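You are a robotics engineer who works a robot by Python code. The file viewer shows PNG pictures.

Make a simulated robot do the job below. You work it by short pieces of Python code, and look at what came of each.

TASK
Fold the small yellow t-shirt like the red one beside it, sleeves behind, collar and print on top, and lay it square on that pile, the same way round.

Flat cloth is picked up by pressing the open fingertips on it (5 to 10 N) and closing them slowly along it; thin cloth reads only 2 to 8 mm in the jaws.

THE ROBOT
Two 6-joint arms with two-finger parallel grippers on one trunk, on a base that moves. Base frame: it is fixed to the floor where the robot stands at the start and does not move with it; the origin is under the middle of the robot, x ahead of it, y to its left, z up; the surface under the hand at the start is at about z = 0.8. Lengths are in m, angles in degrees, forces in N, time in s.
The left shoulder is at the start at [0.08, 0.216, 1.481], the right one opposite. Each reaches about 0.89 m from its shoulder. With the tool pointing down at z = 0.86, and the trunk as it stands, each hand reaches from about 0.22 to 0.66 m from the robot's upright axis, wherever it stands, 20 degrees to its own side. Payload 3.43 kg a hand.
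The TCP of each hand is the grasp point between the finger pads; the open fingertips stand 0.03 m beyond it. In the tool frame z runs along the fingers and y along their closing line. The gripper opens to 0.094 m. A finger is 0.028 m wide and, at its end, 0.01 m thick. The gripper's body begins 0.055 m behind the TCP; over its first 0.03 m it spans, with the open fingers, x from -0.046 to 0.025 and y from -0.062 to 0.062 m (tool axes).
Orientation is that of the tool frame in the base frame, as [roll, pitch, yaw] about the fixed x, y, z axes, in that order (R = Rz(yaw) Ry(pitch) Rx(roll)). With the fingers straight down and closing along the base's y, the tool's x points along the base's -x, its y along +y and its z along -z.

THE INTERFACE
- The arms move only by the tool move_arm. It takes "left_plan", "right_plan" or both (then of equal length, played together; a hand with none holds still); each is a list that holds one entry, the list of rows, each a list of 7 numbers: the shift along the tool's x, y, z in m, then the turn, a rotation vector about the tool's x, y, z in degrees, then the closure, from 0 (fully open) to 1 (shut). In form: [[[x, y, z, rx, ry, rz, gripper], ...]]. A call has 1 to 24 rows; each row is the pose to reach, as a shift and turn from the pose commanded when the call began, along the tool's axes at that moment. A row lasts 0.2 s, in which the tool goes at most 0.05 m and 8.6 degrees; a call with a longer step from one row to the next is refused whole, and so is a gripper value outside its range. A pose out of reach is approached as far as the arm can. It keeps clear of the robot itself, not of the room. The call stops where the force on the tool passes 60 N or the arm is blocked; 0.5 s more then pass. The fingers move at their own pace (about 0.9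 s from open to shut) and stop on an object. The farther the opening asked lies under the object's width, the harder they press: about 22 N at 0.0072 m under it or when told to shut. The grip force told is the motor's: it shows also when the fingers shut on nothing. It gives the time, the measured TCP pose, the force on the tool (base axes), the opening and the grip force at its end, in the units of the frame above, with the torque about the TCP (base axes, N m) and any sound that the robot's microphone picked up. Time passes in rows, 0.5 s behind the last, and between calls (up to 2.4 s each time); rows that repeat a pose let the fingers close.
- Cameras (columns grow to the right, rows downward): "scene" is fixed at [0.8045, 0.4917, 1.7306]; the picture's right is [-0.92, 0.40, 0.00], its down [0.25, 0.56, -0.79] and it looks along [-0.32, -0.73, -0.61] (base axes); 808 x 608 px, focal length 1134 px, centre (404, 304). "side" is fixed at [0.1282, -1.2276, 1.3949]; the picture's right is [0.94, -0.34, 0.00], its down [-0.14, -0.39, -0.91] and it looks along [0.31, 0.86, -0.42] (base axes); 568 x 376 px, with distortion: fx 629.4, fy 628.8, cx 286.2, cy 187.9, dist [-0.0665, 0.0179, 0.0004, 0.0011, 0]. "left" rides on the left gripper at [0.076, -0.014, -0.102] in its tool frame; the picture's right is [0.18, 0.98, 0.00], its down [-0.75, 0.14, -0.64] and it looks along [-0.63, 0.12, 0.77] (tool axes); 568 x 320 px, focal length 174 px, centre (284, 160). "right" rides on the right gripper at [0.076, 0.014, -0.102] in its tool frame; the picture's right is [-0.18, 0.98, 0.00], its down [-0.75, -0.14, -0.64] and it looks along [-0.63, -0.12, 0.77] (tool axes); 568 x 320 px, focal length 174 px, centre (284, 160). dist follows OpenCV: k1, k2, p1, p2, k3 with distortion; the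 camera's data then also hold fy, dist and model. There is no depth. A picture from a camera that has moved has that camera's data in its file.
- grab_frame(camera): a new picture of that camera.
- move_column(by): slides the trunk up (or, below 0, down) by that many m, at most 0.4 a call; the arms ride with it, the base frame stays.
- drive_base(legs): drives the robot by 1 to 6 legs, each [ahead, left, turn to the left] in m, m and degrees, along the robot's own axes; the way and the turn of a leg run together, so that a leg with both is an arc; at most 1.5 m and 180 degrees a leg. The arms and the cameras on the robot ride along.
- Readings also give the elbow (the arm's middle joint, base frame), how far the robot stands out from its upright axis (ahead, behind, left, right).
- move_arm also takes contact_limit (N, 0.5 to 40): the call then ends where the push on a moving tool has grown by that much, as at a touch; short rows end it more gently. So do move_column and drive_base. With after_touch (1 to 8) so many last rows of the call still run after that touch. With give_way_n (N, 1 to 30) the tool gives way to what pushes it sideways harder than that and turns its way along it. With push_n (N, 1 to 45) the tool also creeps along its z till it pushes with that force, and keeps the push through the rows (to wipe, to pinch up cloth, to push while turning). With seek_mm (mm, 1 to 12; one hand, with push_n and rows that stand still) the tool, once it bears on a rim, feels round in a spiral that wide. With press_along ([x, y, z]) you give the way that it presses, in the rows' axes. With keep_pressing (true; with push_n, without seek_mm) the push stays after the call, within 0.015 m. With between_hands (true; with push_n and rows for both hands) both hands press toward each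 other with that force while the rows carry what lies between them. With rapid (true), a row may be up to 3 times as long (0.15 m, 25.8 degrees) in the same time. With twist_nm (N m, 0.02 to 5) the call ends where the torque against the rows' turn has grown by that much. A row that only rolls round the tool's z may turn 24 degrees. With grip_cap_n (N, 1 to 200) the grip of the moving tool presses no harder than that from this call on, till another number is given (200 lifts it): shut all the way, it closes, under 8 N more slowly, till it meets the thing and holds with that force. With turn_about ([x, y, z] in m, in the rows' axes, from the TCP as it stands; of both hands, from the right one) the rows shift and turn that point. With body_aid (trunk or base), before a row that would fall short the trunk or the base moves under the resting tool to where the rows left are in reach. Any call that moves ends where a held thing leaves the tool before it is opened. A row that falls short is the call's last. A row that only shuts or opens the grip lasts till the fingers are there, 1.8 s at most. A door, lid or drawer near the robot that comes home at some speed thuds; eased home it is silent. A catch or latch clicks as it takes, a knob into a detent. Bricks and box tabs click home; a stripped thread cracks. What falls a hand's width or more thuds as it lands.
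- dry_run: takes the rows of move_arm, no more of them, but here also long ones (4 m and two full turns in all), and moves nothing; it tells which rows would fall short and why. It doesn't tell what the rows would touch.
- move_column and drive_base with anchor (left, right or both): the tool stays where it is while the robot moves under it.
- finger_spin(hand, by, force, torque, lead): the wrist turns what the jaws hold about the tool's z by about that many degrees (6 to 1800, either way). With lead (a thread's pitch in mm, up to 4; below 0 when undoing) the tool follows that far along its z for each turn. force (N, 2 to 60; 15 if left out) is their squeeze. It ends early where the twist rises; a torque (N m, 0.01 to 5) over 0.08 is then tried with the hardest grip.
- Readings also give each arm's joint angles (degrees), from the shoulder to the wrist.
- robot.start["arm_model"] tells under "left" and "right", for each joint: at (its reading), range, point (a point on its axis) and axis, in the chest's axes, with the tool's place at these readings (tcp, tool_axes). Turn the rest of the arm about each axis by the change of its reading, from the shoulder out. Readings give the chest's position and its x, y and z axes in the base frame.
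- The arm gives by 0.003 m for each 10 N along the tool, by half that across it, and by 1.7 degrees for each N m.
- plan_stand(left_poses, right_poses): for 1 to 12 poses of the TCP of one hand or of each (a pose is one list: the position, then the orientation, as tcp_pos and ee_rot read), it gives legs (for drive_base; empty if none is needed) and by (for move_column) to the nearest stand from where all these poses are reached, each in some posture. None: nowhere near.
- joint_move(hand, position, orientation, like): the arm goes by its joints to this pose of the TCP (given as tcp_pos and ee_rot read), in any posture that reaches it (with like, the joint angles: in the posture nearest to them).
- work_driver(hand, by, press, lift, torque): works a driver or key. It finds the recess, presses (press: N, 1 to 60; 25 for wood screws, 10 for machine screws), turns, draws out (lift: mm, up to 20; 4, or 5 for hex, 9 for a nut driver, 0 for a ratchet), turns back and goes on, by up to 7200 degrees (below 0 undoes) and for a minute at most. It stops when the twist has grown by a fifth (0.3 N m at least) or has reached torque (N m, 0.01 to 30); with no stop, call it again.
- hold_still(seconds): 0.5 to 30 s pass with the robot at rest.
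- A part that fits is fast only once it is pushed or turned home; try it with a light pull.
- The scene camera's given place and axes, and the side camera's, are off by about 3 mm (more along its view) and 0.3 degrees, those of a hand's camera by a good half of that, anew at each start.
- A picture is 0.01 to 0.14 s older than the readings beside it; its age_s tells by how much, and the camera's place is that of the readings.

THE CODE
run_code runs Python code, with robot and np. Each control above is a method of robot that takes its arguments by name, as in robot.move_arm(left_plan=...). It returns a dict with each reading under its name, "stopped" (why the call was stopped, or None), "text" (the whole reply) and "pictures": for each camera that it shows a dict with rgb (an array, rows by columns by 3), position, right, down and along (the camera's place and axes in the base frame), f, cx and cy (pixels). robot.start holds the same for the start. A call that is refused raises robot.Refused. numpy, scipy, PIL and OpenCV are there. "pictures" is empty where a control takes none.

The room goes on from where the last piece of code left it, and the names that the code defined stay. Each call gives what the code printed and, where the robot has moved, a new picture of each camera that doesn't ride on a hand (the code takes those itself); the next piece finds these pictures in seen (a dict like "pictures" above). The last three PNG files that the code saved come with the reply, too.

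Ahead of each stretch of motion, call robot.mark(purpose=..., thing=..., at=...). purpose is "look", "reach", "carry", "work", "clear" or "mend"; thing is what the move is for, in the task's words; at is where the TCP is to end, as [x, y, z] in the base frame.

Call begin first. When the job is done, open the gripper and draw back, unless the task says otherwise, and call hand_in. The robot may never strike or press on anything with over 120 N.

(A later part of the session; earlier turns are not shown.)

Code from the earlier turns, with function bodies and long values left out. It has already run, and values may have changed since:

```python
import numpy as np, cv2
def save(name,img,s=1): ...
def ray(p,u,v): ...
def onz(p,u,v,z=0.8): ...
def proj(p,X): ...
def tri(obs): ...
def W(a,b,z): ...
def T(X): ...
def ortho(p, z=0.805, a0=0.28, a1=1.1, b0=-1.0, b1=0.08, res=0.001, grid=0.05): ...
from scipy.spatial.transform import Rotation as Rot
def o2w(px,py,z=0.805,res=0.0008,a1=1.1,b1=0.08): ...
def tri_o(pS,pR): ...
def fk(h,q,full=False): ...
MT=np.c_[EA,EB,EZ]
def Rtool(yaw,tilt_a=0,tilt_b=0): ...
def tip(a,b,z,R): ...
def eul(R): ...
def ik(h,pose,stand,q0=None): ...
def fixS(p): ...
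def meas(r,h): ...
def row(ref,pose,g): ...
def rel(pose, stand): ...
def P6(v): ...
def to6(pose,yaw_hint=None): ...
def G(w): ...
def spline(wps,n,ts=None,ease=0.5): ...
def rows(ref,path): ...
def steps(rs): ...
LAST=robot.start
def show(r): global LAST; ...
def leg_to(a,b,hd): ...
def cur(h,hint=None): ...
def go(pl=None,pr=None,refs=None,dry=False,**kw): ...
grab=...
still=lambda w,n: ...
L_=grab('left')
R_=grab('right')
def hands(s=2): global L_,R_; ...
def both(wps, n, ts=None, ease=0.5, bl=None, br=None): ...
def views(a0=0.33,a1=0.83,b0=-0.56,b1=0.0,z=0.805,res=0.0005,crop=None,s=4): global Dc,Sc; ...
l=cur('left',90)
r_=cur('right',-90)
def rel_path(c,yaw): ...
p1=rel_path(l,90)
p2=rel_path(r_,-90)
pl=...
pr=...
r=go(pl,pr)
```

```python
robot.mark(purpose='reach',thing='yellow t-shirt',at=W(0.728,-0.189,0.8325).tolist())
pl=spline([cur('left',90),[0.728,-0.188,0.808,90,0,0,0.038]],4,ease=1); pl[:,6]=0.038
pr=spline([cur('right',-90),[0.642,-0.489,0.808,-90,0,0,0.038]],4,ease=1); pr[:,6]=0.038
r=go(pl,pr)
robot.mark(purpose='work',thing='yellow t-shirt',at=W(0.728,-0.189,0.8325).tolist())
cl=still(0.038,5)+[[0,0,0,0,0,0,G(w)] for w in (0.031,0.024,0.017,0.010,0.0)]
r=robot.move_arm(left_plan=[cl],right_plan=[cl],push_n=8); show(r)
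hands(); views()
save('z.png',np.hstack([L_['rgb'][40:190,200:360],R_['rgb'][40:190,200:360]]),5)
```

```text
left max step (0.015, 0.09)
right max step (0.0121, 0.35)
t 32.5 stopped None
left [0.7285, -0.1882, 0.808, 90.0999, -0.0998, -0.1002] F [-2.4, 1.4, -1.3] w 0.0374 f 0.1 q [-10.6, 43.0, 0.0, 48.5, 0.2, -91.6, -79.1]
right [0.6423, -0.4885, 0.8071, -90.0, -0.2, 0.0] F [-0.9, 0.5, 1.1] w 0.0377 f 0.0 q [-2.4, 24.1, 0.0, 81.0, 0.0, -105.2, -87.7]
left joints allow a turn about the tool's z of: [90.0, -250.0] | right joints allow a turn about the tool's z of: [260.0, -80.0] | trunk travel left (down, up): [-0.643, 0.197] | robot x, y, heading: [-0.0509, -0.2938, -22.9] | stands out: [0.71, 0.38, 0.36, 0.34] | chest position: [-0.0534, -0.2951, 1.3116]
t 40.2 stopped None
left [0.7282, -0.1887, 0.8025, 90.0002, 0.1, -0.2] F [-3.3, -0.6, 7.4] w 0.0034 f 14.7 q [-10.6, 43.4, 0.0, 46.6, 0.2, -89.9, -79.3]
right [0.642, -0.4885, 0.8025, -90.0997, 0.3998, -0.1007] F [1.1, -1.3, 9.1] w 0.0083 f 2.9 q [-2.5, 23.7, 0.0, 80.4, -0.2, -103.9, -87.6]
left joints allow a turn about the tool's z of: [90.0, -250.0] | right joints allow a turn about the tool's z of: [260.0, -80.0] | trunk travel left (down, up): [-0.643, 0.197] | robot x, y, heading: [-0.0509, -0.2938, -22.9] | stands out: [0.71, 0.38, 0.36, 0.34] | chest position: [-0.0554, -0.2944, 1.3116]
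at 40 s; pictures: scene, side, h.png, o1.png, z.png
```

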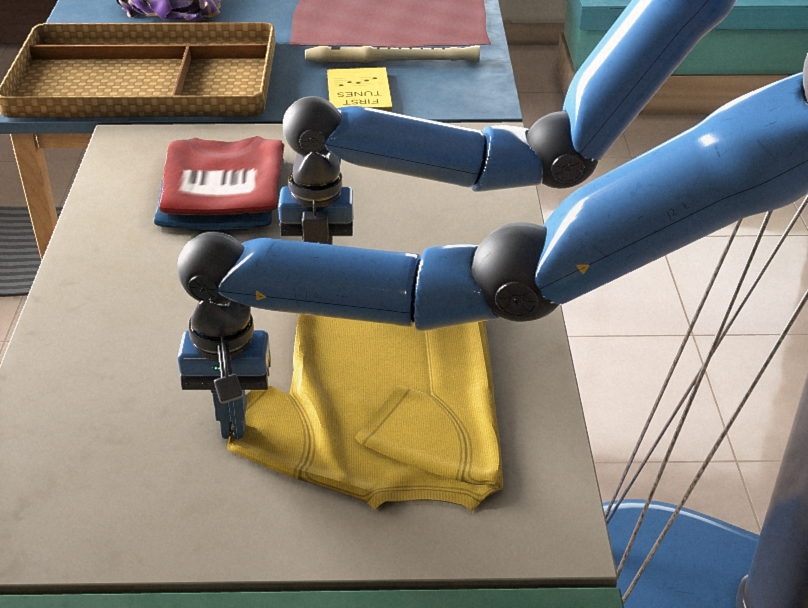

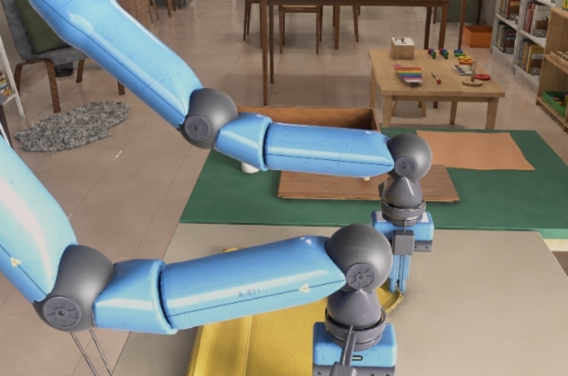

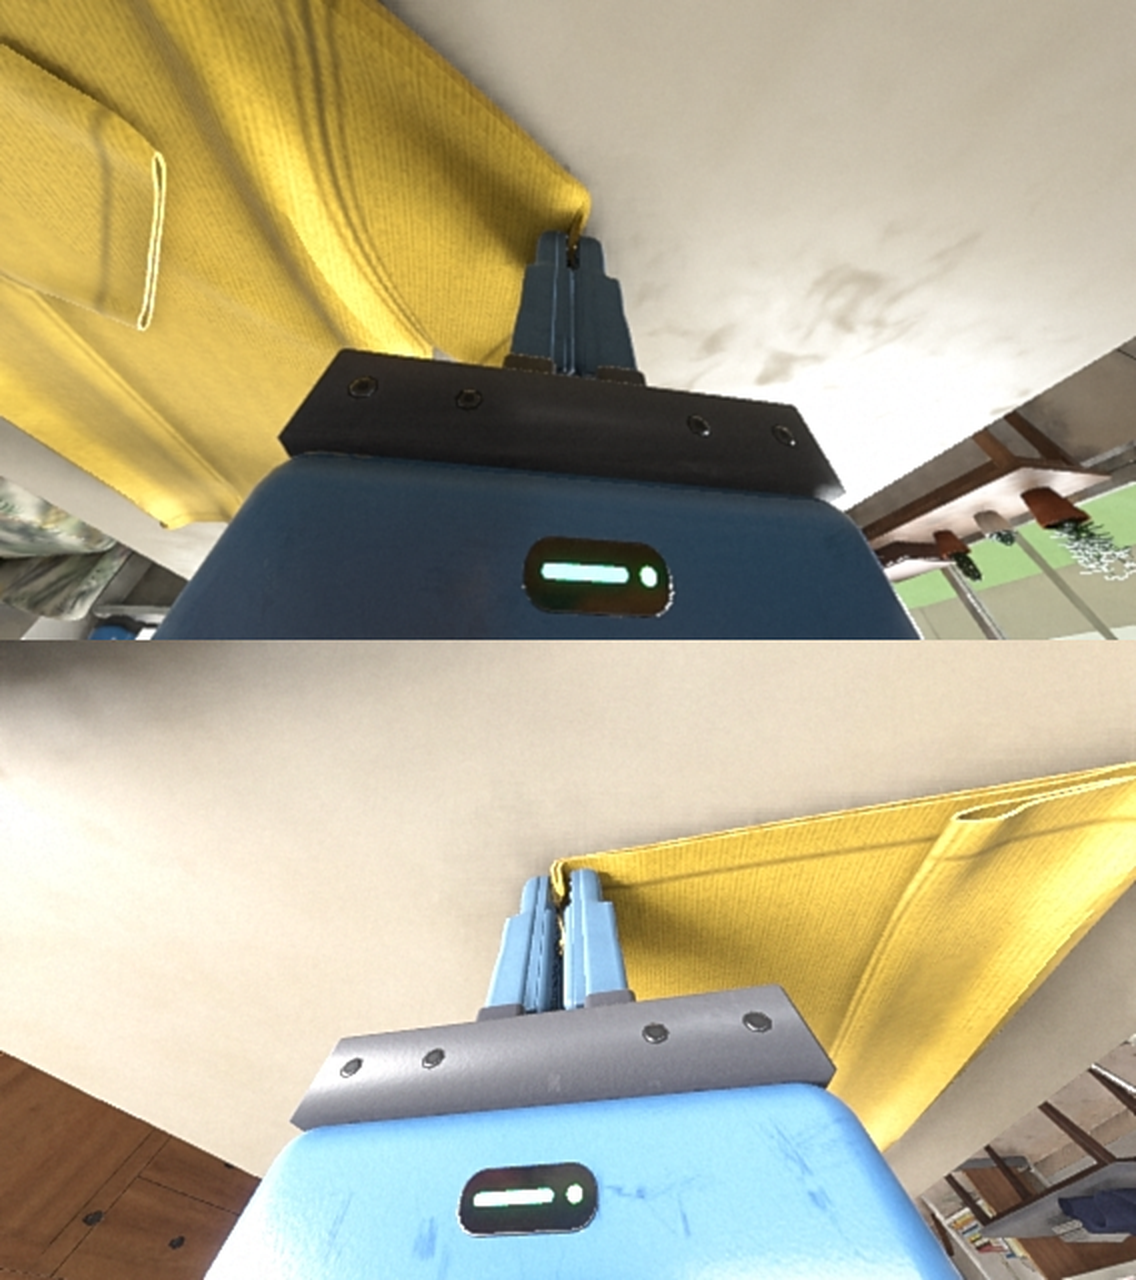

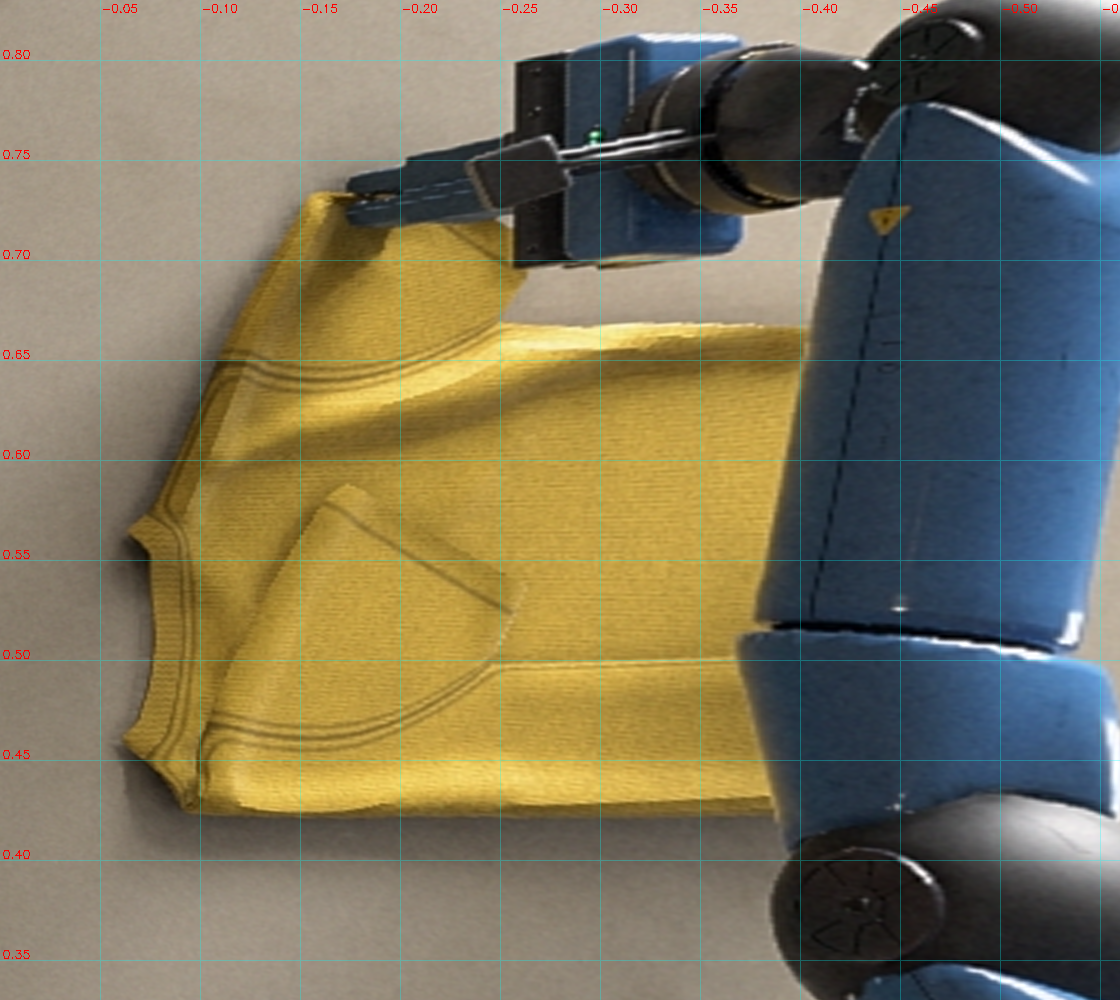

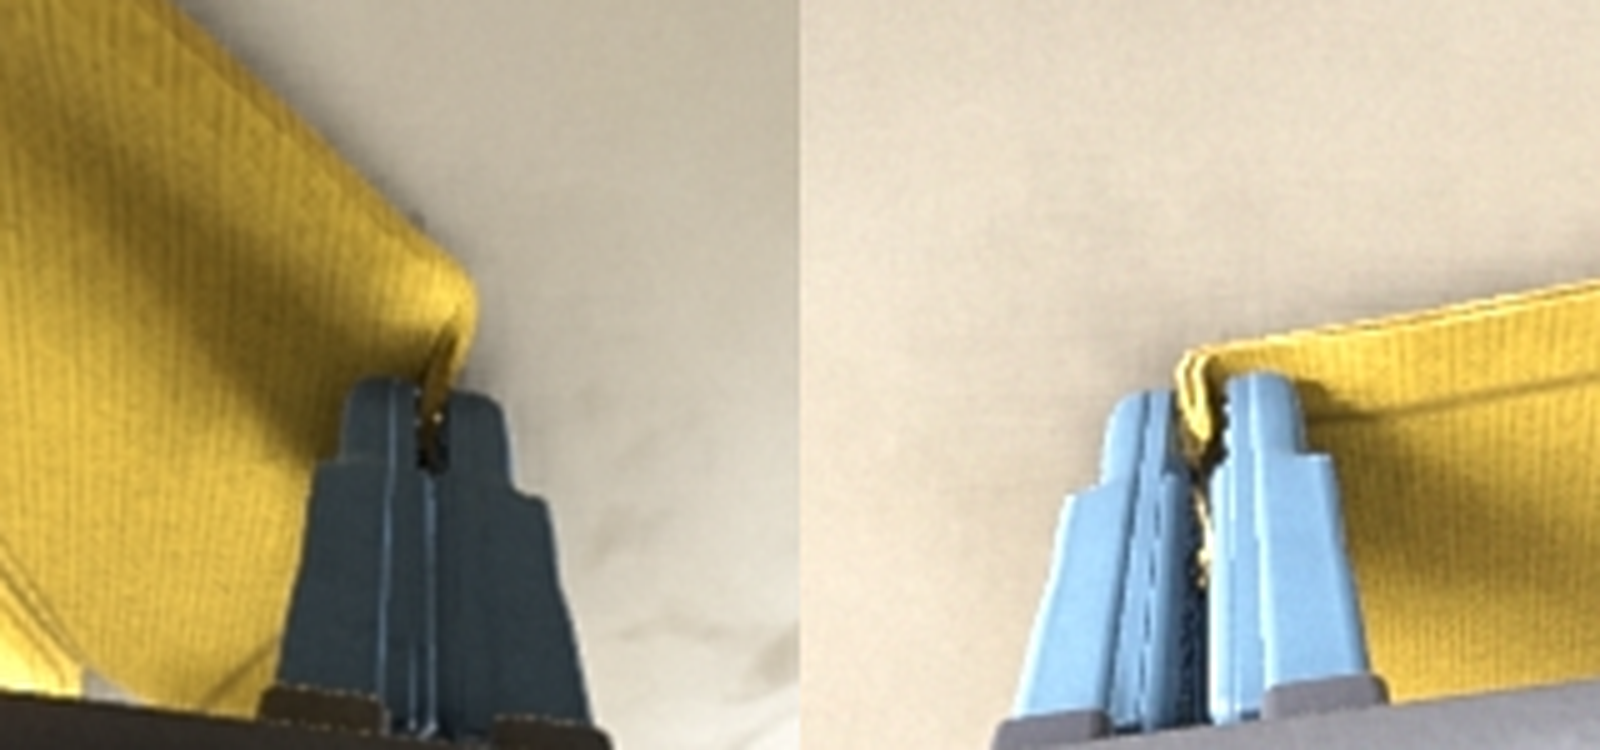

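```python
rr=robot.grab_frame(camera='right'); print({k:v for k,v in rr.items() if 'grip' in k or 'finger' in k})
ts=[0,1,2,3,4,5]
wl=[cur('left',90),[0.712,-0.188,0.855,90,8,0,0],[0.66,-0.188,0.903,90,21,0,0],[0.585,-0.188,0.915,90,34,0,0],[0.505,-0.188,0.875,90,42,0,0],[0.468,-0.188,0.827,90,44,0,0]]
wr=[cur('right',-90),[0.636,-0.489,0.822,-90,7,0,0],[0.617,-0.489,0.838,-90,19,0,0],[0.592,-0.489,0.841,-90,31,0,0],[0.569,-0.489,0.830,-90,40,0,0],[0.557,-0.489,0.818,-90,43,0,0]]
pl=spline(wl,22,ts,ease=0.7); pr=spline(wr,22,ts,ease=0.7); pl[:,6]=0; pr[:,6]=0
refs={h:(meas(LAST,h)[0]-np.array([0,0,0.002]),meas(LAST,h)[1]) for h in ('left','right')}
robot.mark(purpose='work',thing='yellow t-shirt',at=P6(pl[-1])[0].tolist())
r=go(pl,pr,refs)
if r: hands(); views(crop=(240,540,260,560))
```

```text
{}
left max step (0.0301, 4.43)
right max step (0.01, 3.97)
t 44.9 stopped None
left [0.4681, -0.1881, 0.8249, 89.8599, 43.7001, 0.0035] F [-1.0, 1.7, -1.0] w 0.0031 f 13.9 q [-34.8, -25.8, 0.0, 127.0, -25.8, -65.5, -52.1]
right [0.5573, -0.4885, 0.8172, -90.0608, 42.7998, -0.1554] F [0.8, 0.3, -0.9] w 0.0029 f 14.9 q [-4.7, -16.0, 0.0, 119.2, -3.8, -60.6, -84.8]
left joints allow a turn about the tool's z of: [120.0, -220.0] | right joints allow a turn about the tool's z of: [250.0, -80.0] | trunk travel left (down, up): [-0.643, 0.197] | robot x, y, heading: [-0.0509, -0.2938, -22.9] | stands out: [0.5, 0.38, 0.36, 0.34] | chest position: [-0.0537, -0.2949, 1.3116]
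at 45 s; pictures: scene, side, h.png, o1.png, c.png
```

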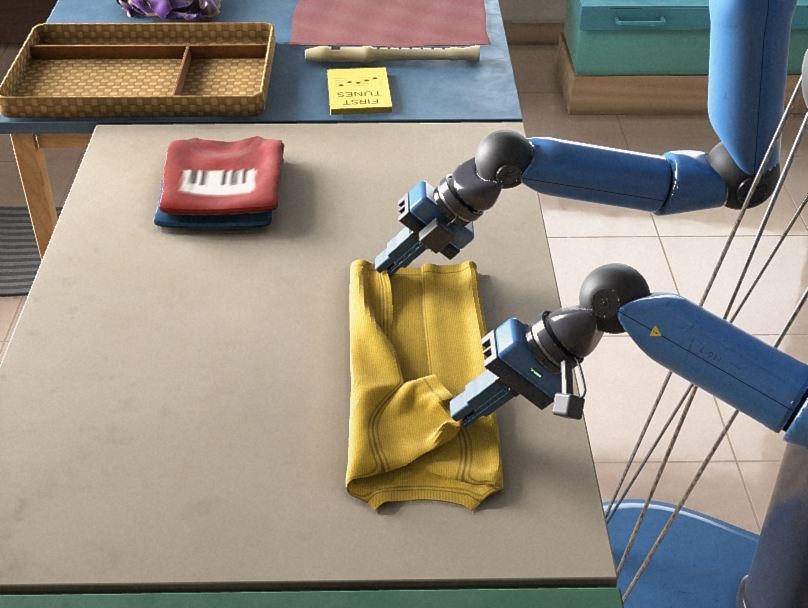

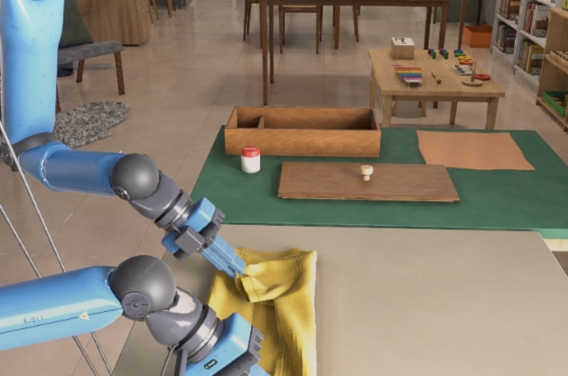

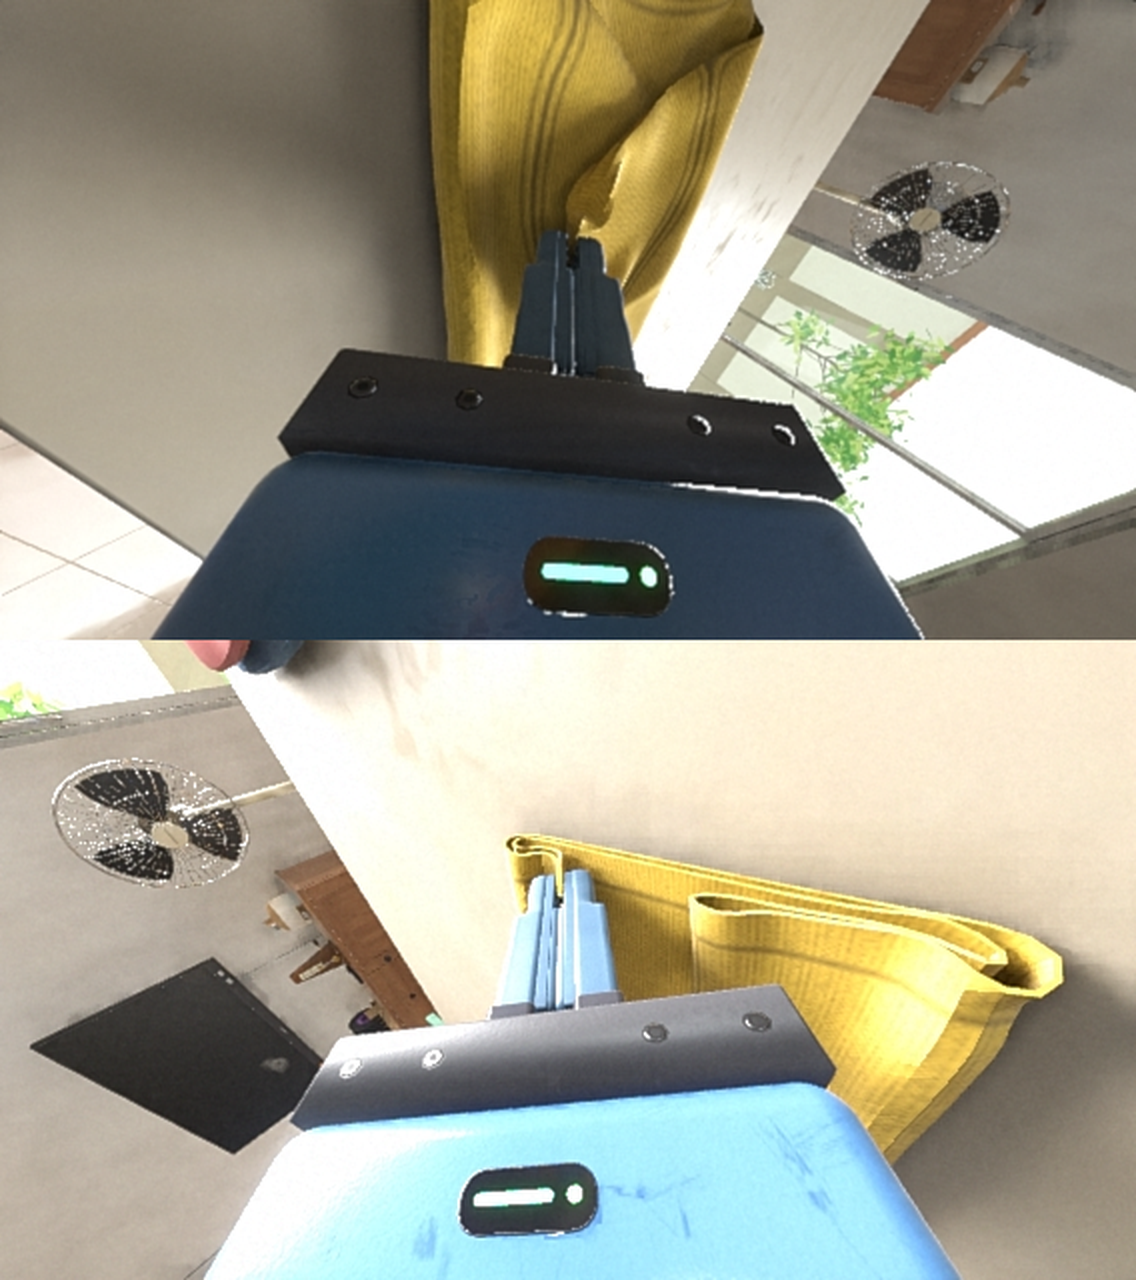

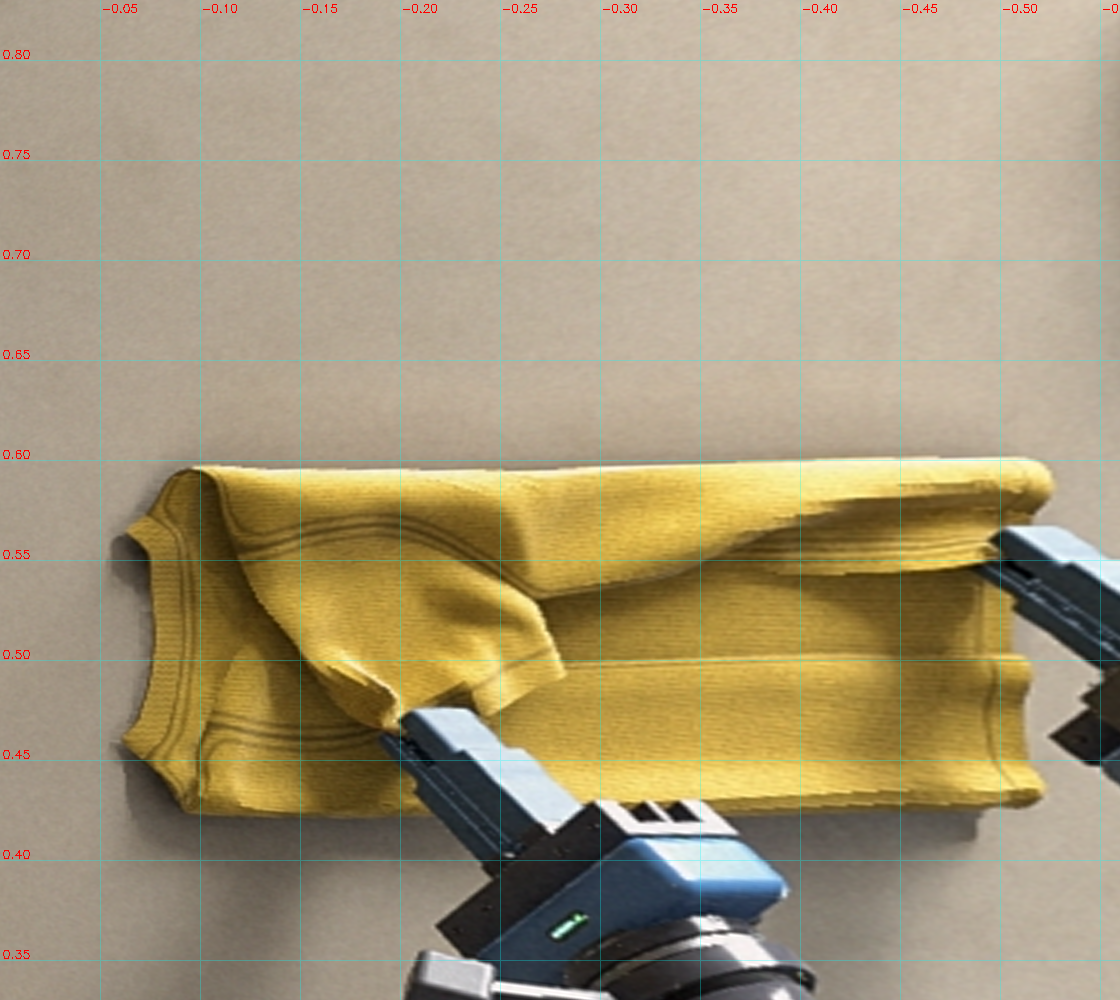

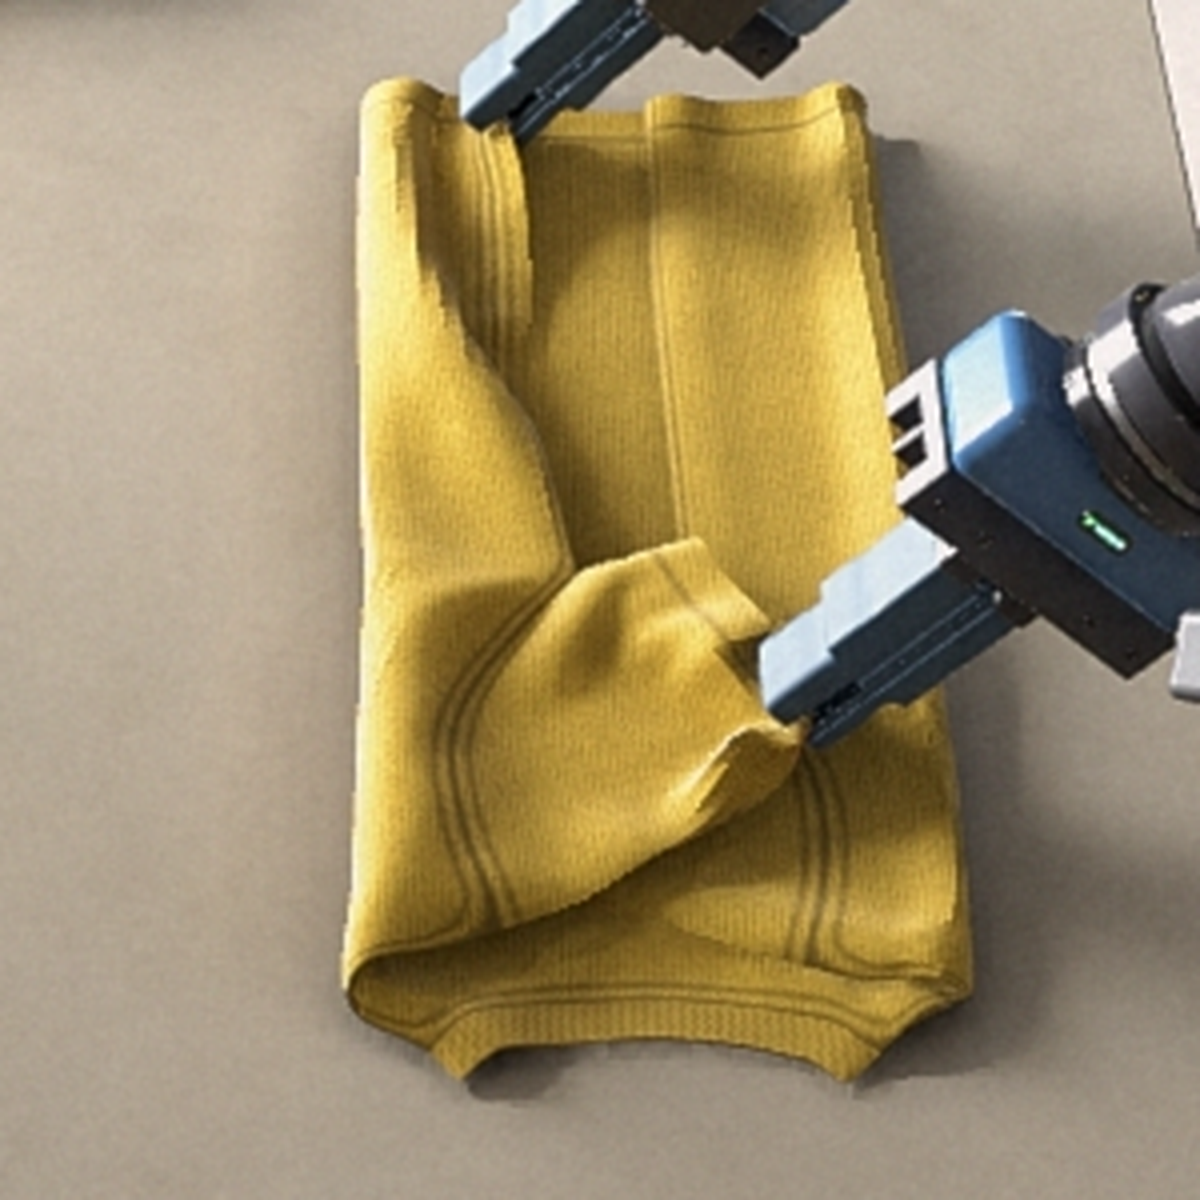

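```python
def spheres(h,q6,stand):
    a,b,hd,zs=stand; Rc=MT@Rot.from_euler('z',hd,degrees=True).as_matrix(); c=W(a,b,zs)
    q=np.zeros(7); q[[0,1,3,4,5,6]]=q6; X,R,pts=fk(h,q,True)
    sp=[]
    for t in np.linspace(0,1,8): sp.append((pts[1]*(1-t)+pts[3]*t,0.052))
    for t in np.linspace(0.1,1,12): sp.append((pts[3]*(1-t)+pts[5]*t,0.046-0.009*t))
    s=-1 if h=='left' else 1
    loc=[((0,0,-0.17),0.035),((0,0,-0.135),0.042),((0.078,s*0.014,-0.108),0.022),((0.05,s*0.01,-0.125),0.01),((-0.031,0,-0.095),0.02),((-0.031,0,-0.075),0.018),((0,0,0.02),0.015),((0,0,-0.005),0.017),((0,0,-0.03),0.018)]
    for y in (-0.04,-0.02,0,0.02,0.04):
        for z in (-0.07,-0.10): loc.append(((0,y,z),0.027))
    for p,r in loc: sp.append((X+R@np.array(p),r))
    return np.array([T(Rc@p+c) for p,r in sp]),np.array([r for p,r in sp])
def clear(ql,qr,stand):
    A,ra=spheres('left',ql,stand);B,rb=spheres('right',qr,stand)
    d=np.linalg.norm(A[:,None]-B[None],axis=2)-ra[:,None]-rb[None]; i,j=np.unravel_index(d.argmin(),d.shape)
    return round(float(d.min()),3),int(i),int(j)
def check(pl,pr,stand,ql=None,qr=None):
    for u,v in zip(pl,pr):
        ql,e1,_,_=ik('left',P6(u),stand,ql); qr,e2,_,_=ik('right',P6(v),stand,qr)
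        print(np.round(u[:3],3),ql.round(0),round(e1,3),'|',qr.round(0),round(e2,3),clear(ql,qr,stand))
bz=[(-0.478,0.803),(-0.45,0.875),(-0.39,0.92),(-0.31,0.93),(-0.22,0.90),(-0.154,0.835)]
for stand in [(0.067,-0.292,0,1.31),(0.067,-0.2,-10,1.31),(0.067,-0.17,-20,1.34)]:
    print(stand)
    tF=[0,15,28,38,45,48]; tN=[0,3,6,10,14,18]
    pl=[[0.582,b,z,0,-2,-t,0] for (b,z),t in zip(bz,tF)]
    pr=[[0.445,b,z,180,3+2*min(i,3),-t,0] for i,((b,z),t) in enumerate(zip(bz,tN))]
    check(pl,pr,stand,np.array([-44,30,60,0,-90,-130.]),np.array([0,0,110,0,-110,0.]))
```

```text
(0.067, -0.292, 0, 1.31)
[ 0.582 -0.478  0.803] [ -42.   45.   44.    1.  -91. -138.] 0.0 | [  -6.   -9.  122.   -0. -110.    6.] 0.0 (0.03, 14, 19)
[ 0.582 -0.45   0.875] [ -35.   34.   76.   14. -102. -141.] 0.0 | [ -14.   -8.  133.   -5. -115.   12.] 0.021 (0.062, 25, 25)
[ 0.582 -0.39   0.92 ] [ -25.   26.   93.   27. -107. -144.] 0.0 | [ -28.   -6.  136.  -11. -115.   21.] 0.045 (0.074, 13, 38)
[ 0.582 -0.31   0.93 ] [ -11.   20.  101.   40. -109. -151.] 0.0 | [ -43.    1.  129.  -18. -115.   32.] 0.055 (0.063, 12, 38)
[ 0.582 -0.22   0.9  ] [   3.   16.   97.   49. -110. -164.] 0.0 | [ -53.   12.  109.  -20. -115.   42.] 0.046 (0.029, 12, 38)
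[ 0.582 -0.154  0.835] [  11.   15.   88.   48. -108. -172.] 0.022 | [ -58.   24.   82.  -19. -115.   51.] 0.007 (-0.004, 12, 21)
(0.067, -0.2, -10, 1.31)
[ 0.582 -0.478  0.803] [ -39.   59.   16.    2.  -76. -131.] 0.0 | [  -1.   -2.  116.    1. -110.   -9.] 0.0 (0.046, 24, 24)
[ 0.582 -0.45   0.875] [ -34.   37.   70.   12.  -98. -134.] 0.0 | [  -8.   -3.  128.   -3. -115.   -4.] 0.019 (0.06, 25, 25)
[ 0.582 -0.39   0.92 ] [ -24.   27.   92.   25. -103. -137.] 0.0 | [ -21.   -3.  134.   -9. -115.    6.] 0.039 (0.075, 25, 25)
[ 0.582 -0.31   0.93 ] [ -12.   18.  104.   37. -104. -143.] 0.0 | [ -38.    0.  131.  -17. -115.   18.] 0.046 (0.082, 25, 25)
[ 0.582 -0.22   0.9  ] [   3.   11.  104.   47. -105. -156.] 0.0 | [ -51.    8.  116.  -21. -115.   30.] 0.04 (0.058, 12, 38)
[ 0.582 -0.154  0.835] [  13.    8.   95.   49. -103. -171.] 0.0 | [ -59.   17.   93.  -21. -115.   40.] 0.008 (0.026, 12, 38)
(0.067, -0.17, -20, 1.34)
[ 0.582 -0.478  0.803] [ -32.   54.   20.    2.  -76. -128.] 0.0 | [  -8.    3.  104.    1. -104.  -12.] 0.0 (0.046, 24, 24)
[ 0.582 -0.45   0.875] [ -27.   33.   72.   12.  -95. -131.] 0.0 | [ -14.    4.  116.   -3. -115.   -7.] 0.0 (0.054, 24, 24)
[ 0.582 -0.39   0.92 ] [ -17.   22.   95.   24. -100. -135.] 0.0 | [ -26.    3.  123.   -8. -115.    1.] 0.02 (0.068, 25, 25)
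[ 0.582 -0.31   0.93 ] [  -5.   13.  106.   36. -100. -143.] 0.0 | [ -41.    5.  121.  -15. -115.   13.] 0.024 (0.076, 25, 25)
[ 0.582 -0.22   0.9  ] [  11.    5.  107.   46. -101. -157.] 0.0 | [ -55.   12.  108.  -19. -115.   25.] 0.015 (0.056, 13, 38)
[ 0.582 -0.154  0.835] [  22.    3.   97.   48.  -99. -172.] 0.006 | [ -63.   18.   87.  -21. -110.   37.] 0.0 (0.03, 12, 38)
at 45 s; pictures: none, as the robot has not moved
```

```python
def ikfast(h,pose,stand):
    a,b,hd,zs=stand; Rc=MT@Rot.from_euler('z',hd,degrees=True).as_matrix()
    X=Rc.T@(pose[0]-W(a,b,zs)); R=Rc.T@pose[1]
    w=X-0.205*R[:,2]-np.array([0.0797,0.2157 if h=='left' else -0.2155,0.0002])
    psi=np.arctan2(w[1],w[0]); rho=np.hypot(w[0],w[1]); d=np.linalg.norm(w)
    L1=np.hypot(0.037,0.3624); L2=np.hypot(0.037,0.3176); o1=np.arctan2(0.037,0.3624); o2=np.arctan2(0.037,0.3176)
    e=np.arccos(np.clip((d*d-L1*L1-L2*L2)/(2*L1*L2),-1,1))
    q4=e+o1+o2; q2=np.arctan2(rho,-w[2])-np.arctan2(L2*np.sin(e),L1+L2*np.cos(e))-o1
    Rf=(Rot.from_euler('z',psi)*Rot.from_euler('y',-(q2+q4))).as_matrix()
    M=Rf.T@R@np.diag([-1,1,-1.])
    A,B,C=Rot.from_matrix(M).as_euler('ZYZ',degrees=True)
    s=1 if h=='left' else -1
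    return np.array([s*np.degrees(psi),np.degrees(q2),np.degrees(q4),s*A,-B,s*C]),d
import warnings; warnings.filterwarnings('ignore')
print(ikfast('left',P6([0.582,-0.39,0.92,0,-2,-28]),(0.067,-0.292,0,1.31)), ikfast('right',P6([0.445,-0.45,0.875,180,5,-3]),(0.067,-0.17,-20,1.34)))
bz=[(-0.478,0.803),(-0.445,0.87),(-0.385,0.91),(-0.31,0.915),(-0.22,0.89),(-0.154,0.835)]
tF=[0,13,25,34,40,42]; tN=[0,4,8,12,15,18]
pl=[[0.582,b,z,0,-2,-t,0] for (b,z),t in zip(bz,tF)]
pr=[[0.445,b,z,180,ta,-t,0] for (b,z),t,ta in zip(bz,tN,[2,6,10,11,11,10])]
res=[]
for a in (0.067,0.09,0.11):
 for b in (-0.292,-0.26,-0.23,-0.2,-0.17):
  for hd in (0,-10,-20,-30):
   for zs in (1.31,1.35,1.38,1.41,1.44):
    st=(a,b,hd,zs); m=1e9; qs=[]
    for u,v in zip(pl,pr):
        ql,dl=ikfast('left',P6(u),st); qr,dr=ikfast('right',P6(v),st); qs.append((ql,qr))
        m=min(m,(0.679-dl)*500,(0.679-dr)*500,115+ql[4],115+qr[4],172-abs(ql[5]))
    if m>1: res.append((round(m,1),st,min(clear(ql,qr,st)[0] for ql,qr in qs)))
for x in sorted(res,key=lambda x:-min(x[0],x[2]*200))[:25]: print(x)
```

```text
(array([ -24.65276151,   26.27944508,   93.51784278,   27.45808506,
       -107.15858533, -144.16124615]), np.float64(0.5207782586686646)) (array([ -13.9203217 ,    4.43707032,  115.61728448,   -2.69780453,
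       -114.73735588,   -7.32255248]), np.float64(0.4265814421186825))
at 45 s; pictures: none, as the robot has not moved
```

```python
res=[]
for name,tN,tA,tF,bz in [('A',[0,0,0,2,4,6],[2,9,15,16,14,10],[0,12,22,30,34,35],[(-0.478,0.803),(-0.44,0.865),(-0.38,0.895),(-0.31,0.90),(-0.22,0.88),(-0.154,0.835)]),
                        ('B',[0,2,5,8,11,14],[2,10,18,20,18,14],[0,12,22,30,34,35],[(-0.478,0.803),(-0.44,0.865),(-0.38,0.895),(-0.31,0.90),(-0.22,0.88),(-0.154,0.835)])]:
 pl=[[0.582,b,z,0,-1,-t,0] for (b,z),t in zip(bz,tF)]
 pr=[[0.445,b,z,180,ta,-t,0] for (b,z),t,ta in zip(bz,tN,tA)]
 for a in (0.067,0.10):
  for b in (-0.292,-0.25,-0.21,-0.17):
   for hd in (0,-10,-20,-30):
    for zs in (1.31,1.34,1.37,1.40):
     st=(a,b,hd,zs); M=[]; qs=[]
     for u,v in zip(pl,pr):
        ql,dl=ikfast('left',P6(u),st); qr,dr=ikfast('right',P6(v),st); qs.append((ql,qr))
        M.append([(0.679-dl)*500,(0.679-dr)*500,115+ql[4],115+qr[4],172-abs(ql[5])])
     M=np.min(M,0)
     if M.min()>-3 or st==(0.067,-0.292,0,1.31): res.append((round(M.min(),1),name,st,M.round(0),min(clear(ql,qr,st)[0] for ql,qr in qs)))
for x in sorted(res,key=lambda x:-x[0])[:25]: print(x)
print([x for x in res if x[2][:3]==(0.067,-0.292,0)])
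```

```text
(np.float64(4.9), 'B', (0.1, -0.17, -20, 1.34), array([ 8., 87., 13.,  5.,  5.]), 0.024)
(np.float64(4.7), 'A', (0.1, -0.17, -20, 1.34), array([ 8., 94., 13.,  5.,  5.]), 0.035)
(np.float64(2.7), 'B', (0.067, -0.17, -30, 1.31), array([24., 73.,  6.,  3.,  4.]), 0.003)
(np.float64(2.2), 'A', (0.1, -0.21, -10, 1.34), array([ 6., 95., 11.,  3.,  2.]), 0.028)
(np.float64(2.0), 'B', (0.1, -0.21, -10, 1.34), array([ 6., 86., 11.,  2.,  2.]), 0.015)
(np.float64(1.6), 'A', (0.067, -0.17, -30, 1.31), array([24., 78.,  6.,  2.,  4.]), 0.015)
(np.float64(1.5), 'B', (0.1, -0.17, -30, 1.31), array([33., 84.,  6.,  1.,  4.]), 0.002)
(np.float64(1.2), 'B', (0.067, -0.17, -20, 1.31), array([ 6., 85.,  8.,  1.,  7.]), 0.016)
(np.float64(1.1), 'A', (0.1, -0.17, -20, 1.37), array([ 1., 86., 17., 10.,  2.]), 0.042)
(np.float64(1.1), 'A', (0.1, -0.17, -30, 1.34), array([26., 82., 10.,  6.,  1.]), 0.021)
(np.float64(1.1), 'B', (0.1, -0.17, -20, 1.37), array([ 1., 78., 17., 10.,  2.]), 0.022)
(np.float64(1.1), 'B', (0.1, -0.17, -30, 1.34), array([26., 76., 10.,  7.,  1.]), 0.009)
(np.float64(1.0), 'A', (0.067, -0.17, -30, 1.34), array([17., 71., 10.,  7.,  1.]), 0.022)
(np.float64(1.0), 'B', (0.067, -0.21, -20, 1.31), array([20., 73.,  5.,  1.,  3.]), -0.001)
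(np.float64(1.0), 'B', (0.067, -0.17, -30, 1.34), array([17., 66., 10.,  8.,  1.]), 0.009)
(np.float64(0.3), 'A', (0.1, -0.17, -30, 1.31), array([33., 90.,  6.,  0.,  4.]), 0.015)
(np.float64(0.0), 'A', (0.067, -0.17, -20, 1.31), array([ 6., 92.,  8.,  0.,  7.]), 0.029)
(np.float64(-0.1), 'A', (0.067, -0.21, -20, 1.31), array([20., 80.,  5., -0.,  3.]), 0.011)
(np.float64(-0.1), 'B', (0.1, -0.17, -20, 1.31), array([15., 95.,  8., -0.,  8.]), 0.016)
(np.float64(-0.5), 'A', (0.067, -0.17, -20, 1.34), array([-0., 84., 13.,  6.,  4.]), 0.035)
(np.float64(-0.5), 'A', (0.1, -0.21, -20, 1.34), array([23., 83.,  9.,  4., -1.]), 0.016)
(np.float64(-0.5), 'B', (0.067, -0.17, -20, 1.34), array([-0., 77., 13.,  7.,  4.]), 0.024)
(np.float64(-0.5), 'B', (0.1, -0.21, -20, 1.34), array([23., 75.,  9.,  4., -1.]), 0.003)
(np.float64(-0.6), 'B', (0.1, -0.21, -20, 1.31), array([29., 82.,  5., -1.,  3.]), -0.003)
(np.float64(-0.7), 'A', (0.067, -0.21, -20, 1.34), array([13., 73.,  9.,  5., -1.]), 0.018)
[(np.float64(-3.7), 'A', (0.067, -0.292, 0, 1.31), array([12., 80.,  4., -4., -4.]), 0.001), (np.float64(-3.6), 'B', (0.067, -0.292, 0, 1.31), array([12., 70.,  4., -3., -4.]), -0.012)]
at 45 s; pictures: none, as the robot has not moved
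```

```python
st=(0.067,-0.292,0,1.3116)
wF=[[0.582,-0.478,0.803,0,-1,0,0],[0.582,-0.475,0.87,0,3,-10,0],[0.582,-0.455,0.94,0,8,-24,0],[0.582,-0.40,0.96,0,8,-33,0],[0.582,-0.32,0.915,2,3,-38,0],[0.582,-0.25,0.835,4,0,-40,0]]
wN=[[0.445,-0.478,0.803,180,2,0,0],[0.445,-0.475,0.87,180,15,0,0],[0.445,-0.455,0.94,180,29,-3,0],[0.445,-0.40,0.96,180,33,-6,0],[0.445,-0.32,0.915,180,28,-10,0],[0.445,-0.25,0.835,180,15,-14,0]]
for u,v in zip(wF,wN):
    ql,dl=ikfast('left',P6(u),st); qr,dr=ikfast('right',P6(v),st); print(ql.round(0),round(dl,3),qr.round(0),round(dr,3),clear(ql,qr,st))
r=robot.dry_run(left_plan=[rows(meas(LAST,'left'),[[0.45,-0.19,0.88,90,35,0,0],[0.55,-0.33,0.88,45,15,-10,0],[0.582,-0.478,0.85,0,0,0,0]]+wF)],right_plan=[rows(meas(LAST,'right'),[[0.52,-0.49,0.86,-90,35,0,0],[0.46,-0.49,0.86,-135,25,0,0],[0.445,-0.478,0.84,180,11,0,0]]+wN)]); print(r['text'])
print([T(onz(Sc,u,v,0.25)).round(3) for u,v in [(607,512),(640,500),(700,515),(760,540)]])
```

```text
[ -42.   44.   46.    1.  -91. -138.] 0.655 [  -6.   -8.  121.   -0. -111.    6.] 0.4 (0.025, 15, 19)
[ -40.   36.   72.    6.  -99. -138.] 0.593 [  -8.  -13.  137.   -2. -109.    7.] 0.322 (0.062, 24, 25)
[ -35.   29.   94.   15. -102. -139.] 0.518 [ -19.  -15.  149.  -12. -107.   13.] 0.257 (0.075, 13, 38)
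[ -26.   23.  105.   26. -103. -143.] 0.476 [ -37.  -10.  147.  -26. -111.   22.] 0.266 (0.076, 13, 38)
[ -13.   17.  103.   37. -103. -151.] 0.484 [ -50.   -2.  131.  -31. -114.   34.] 0.352 (0.055, 12, 38)
[  -3.   13.   92.   41. -100. -164.] 0.527 [ -53.    8.  106.  -23. -115.   43.] 0.47 (0.031, 12, 38)
right hand would fall short: row 6, 7 (row 6: joint 3 at its end (1 is at the shoulder); short by 0.013 m and 2.0 degrees; no clear posture reaches the last pose from here; it does with the base 0.0 m ahead and 0.1 to the left; it does with the tool turned by [27.0, -10.0, 8.0] degrees about the base axes; with body_aid the robot looks for a place from which the rows are in reach)
[array([ 0.174, -0.55 ,  0.25 ]), array([ 0.112, -0.577,  0.25 ]), array([ 0.015, -0.542,  0.25 ]), array([-0.074, -0.485,  0.25 ])]
at 45 s; pictures: scene, side
```

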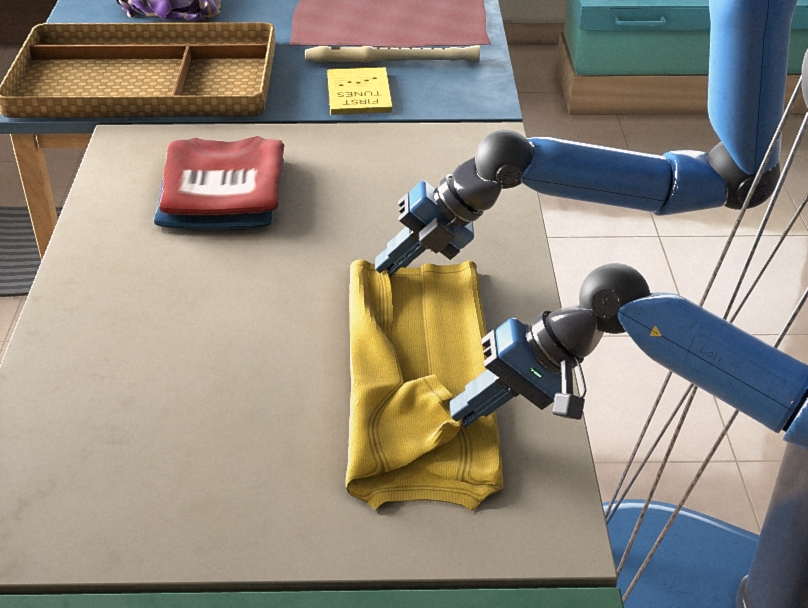

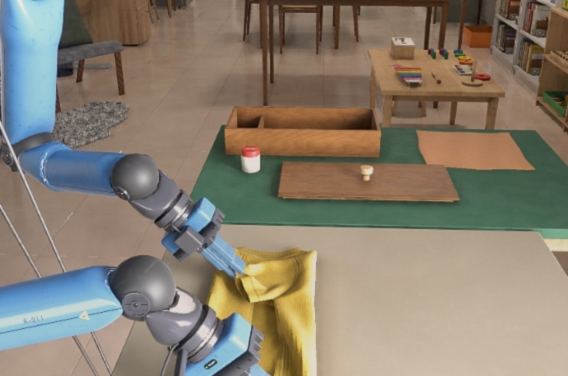

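```python
l=cur('left',90); r_=cur('right',-90)
def rel_path2(c,yaw,t):
    a,b,z=c[:3]
    return np.array([[a-0.005,b,z+0.001,yaw,t,0,0.0],[a-0.003,b,z+0.003,yaw,t,0,0.014],[a-0.001,b,z+0.005,yaw,t,0,0.022],[a-0.003,b,z+0.005,yaw,t,0,0.022],[a-0.014,b,z+0.009,yaw,t,0,0.022],[a-0.028,b,z+0.016,yaw,t-1,0,0.022],[a-0.04,b,z+0.028,yaw,t-3,0,0.022]])
p1=rel_path2(l,90,43.5); p2=rel_path2(r_,-90,43)
pl=np.vstack([p1,spline([p1[-1],[0.435,-0.205,0.885,80,35,-3,0.03],[0.52,-0.32,0.885,45,18,-10,0.042],[0.582,-0.476,0.848,0,0,-2,0.042]],17,ease=0.4)])
pr=np.vstack([p2,spline([p2[-1],[0.495,-0.489,0.862,-100,36,0,0.03],[0.462,-0.485,0.86,-140,23,0,0.042],[0.445,-0.476,0.843,-180,11,0,0.042]],17,ease=0.4)])
for u,v in list(zip(pl,pr))[6::2]+[(pl[-1],pr[-1])]:
    ql,dl=ikfast('left',P6(u),st); qr,dr=ikfast('right',P6(v),st); print(ql.round(0),qr.round(0),clear(ql,qr,st))
go(pl,pr,dry=True)
```

```text
[-41. -29. 136. -26. -75. -49.] [ -5. -21. 129.  -3. -69. -85.] (0.213, 25, 24)
[-38. -25. 140. -20. -84. -63.] [ -5. -21. 134.  -3. -76. -78.] (0.202, 25, 24)
[-36. -18. 138. -14. -91. -75.] [ -5. -21. 135.  -3. -81. -68.] (0.182, 25, 24)
[-34.  -8. 131.  -8. -98. -87.] [ -5. -20. 136.  -3. -87. -57.] (0.15, 25, 24)
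[ -34.    4.  121.   -3. -103.  -98.] [ -6. -18. 136.  -2. -92. -44.] (0.116, 25, 24)
[ -35.   13.  110.   -0. -105. -109.] [ -6. -16. 136.  -2. -98. -30.] (0.087, 25, 24)
[ -37.   22.   96.    1. -106. -119.] [  -6.  -15.  135.   -2. -102.  -18.] (0.065, 25, 25)
[ -39.   30.   81.    2. -104. -127.] [  -7.  -14.  134.   -2. -105.   -6.] (0.055, 25, 25)
[ -41.   37.   66.    2. -101. -135.] [  -7.  -12.  132.   -2. -108.    3.] (0.057, 24, 24)
[ -42.   41.   59.    2.  -99. -138.] [  -7.  -12.  131.   -1. -109.    7.] (0.05, 14, 19)
left max step (0.0296, 6.89)
right max step (0.0169, 6.83)
DRY: every row is in reach
at 45 s; pictures: scene, side
```

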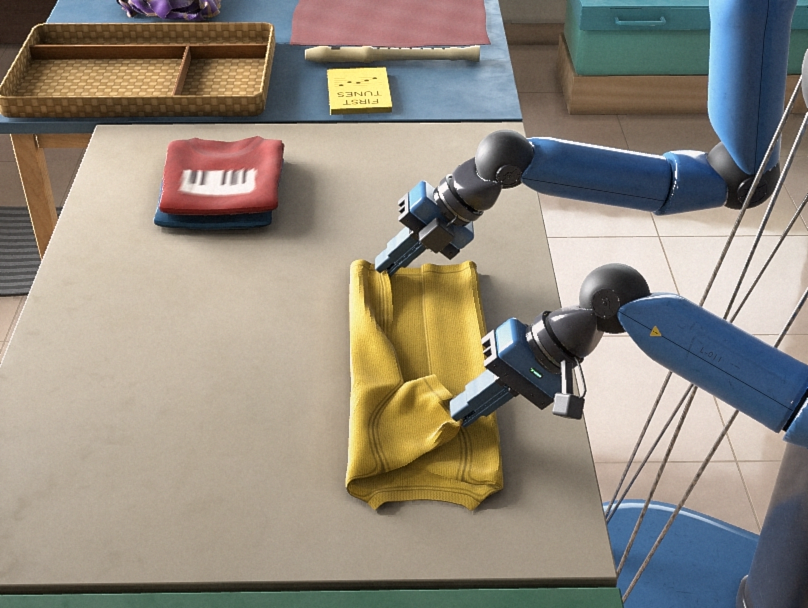

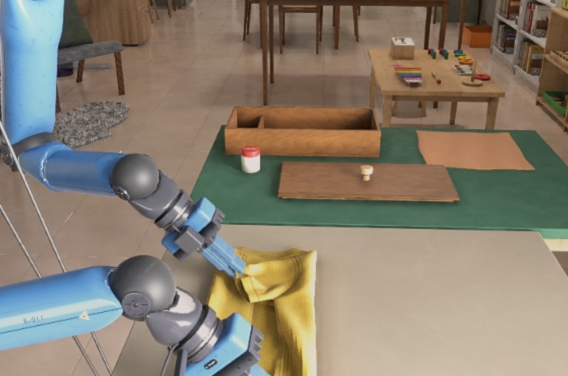

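```python
robot.mark(purpose='clear',thing='yellow t-shirt',at=P6(pl[9])[0].tolist())
PL,PR=pl.copy(),pr.copy()
r=go(PL[:10],PR[:10])
if r: hands(); views(crop=(240,540,260,560))
```

```text
left max step (0.0169, 4.82)
right max step (0.0169, 4.89)
t 47.8 stopped None
left [0.4366, -0.2085, 0.8853, 78.5505, 34.2929, -3.2605] F [-2.1, 2.1, 0.4] w 0.0312 f 0.1 q [-36.8, -21.6, 0.0, 139.9, -17.2, -88.1, -68.6]
right [0.4919, -0.4896, 0.8616, -102.0515, 35.197, -0.013] F [0.7, -0.5, -2.0] w 0.0317 f 0.1 q [-5.1, -20.7, 0.0, 134.5, -2.9, -78.6, -73.3]
left joints allow a turn about the tool's z of: [100.0, -240.0] | right joints allow a turn about the tool's z of: [240.0, -90.0] | trunk travel left (down, up): [-0.643, 0.197] | robot x, y, heading: [-0.0509, -0.2938, -22.9] | stands out: [0.45, 0.38, 0.36, 0.34] | chest position: [-0.0539, -0.2948, 1.3116]
at 48 s; pictures: scene, side, h.png, o1.png, c.png
```

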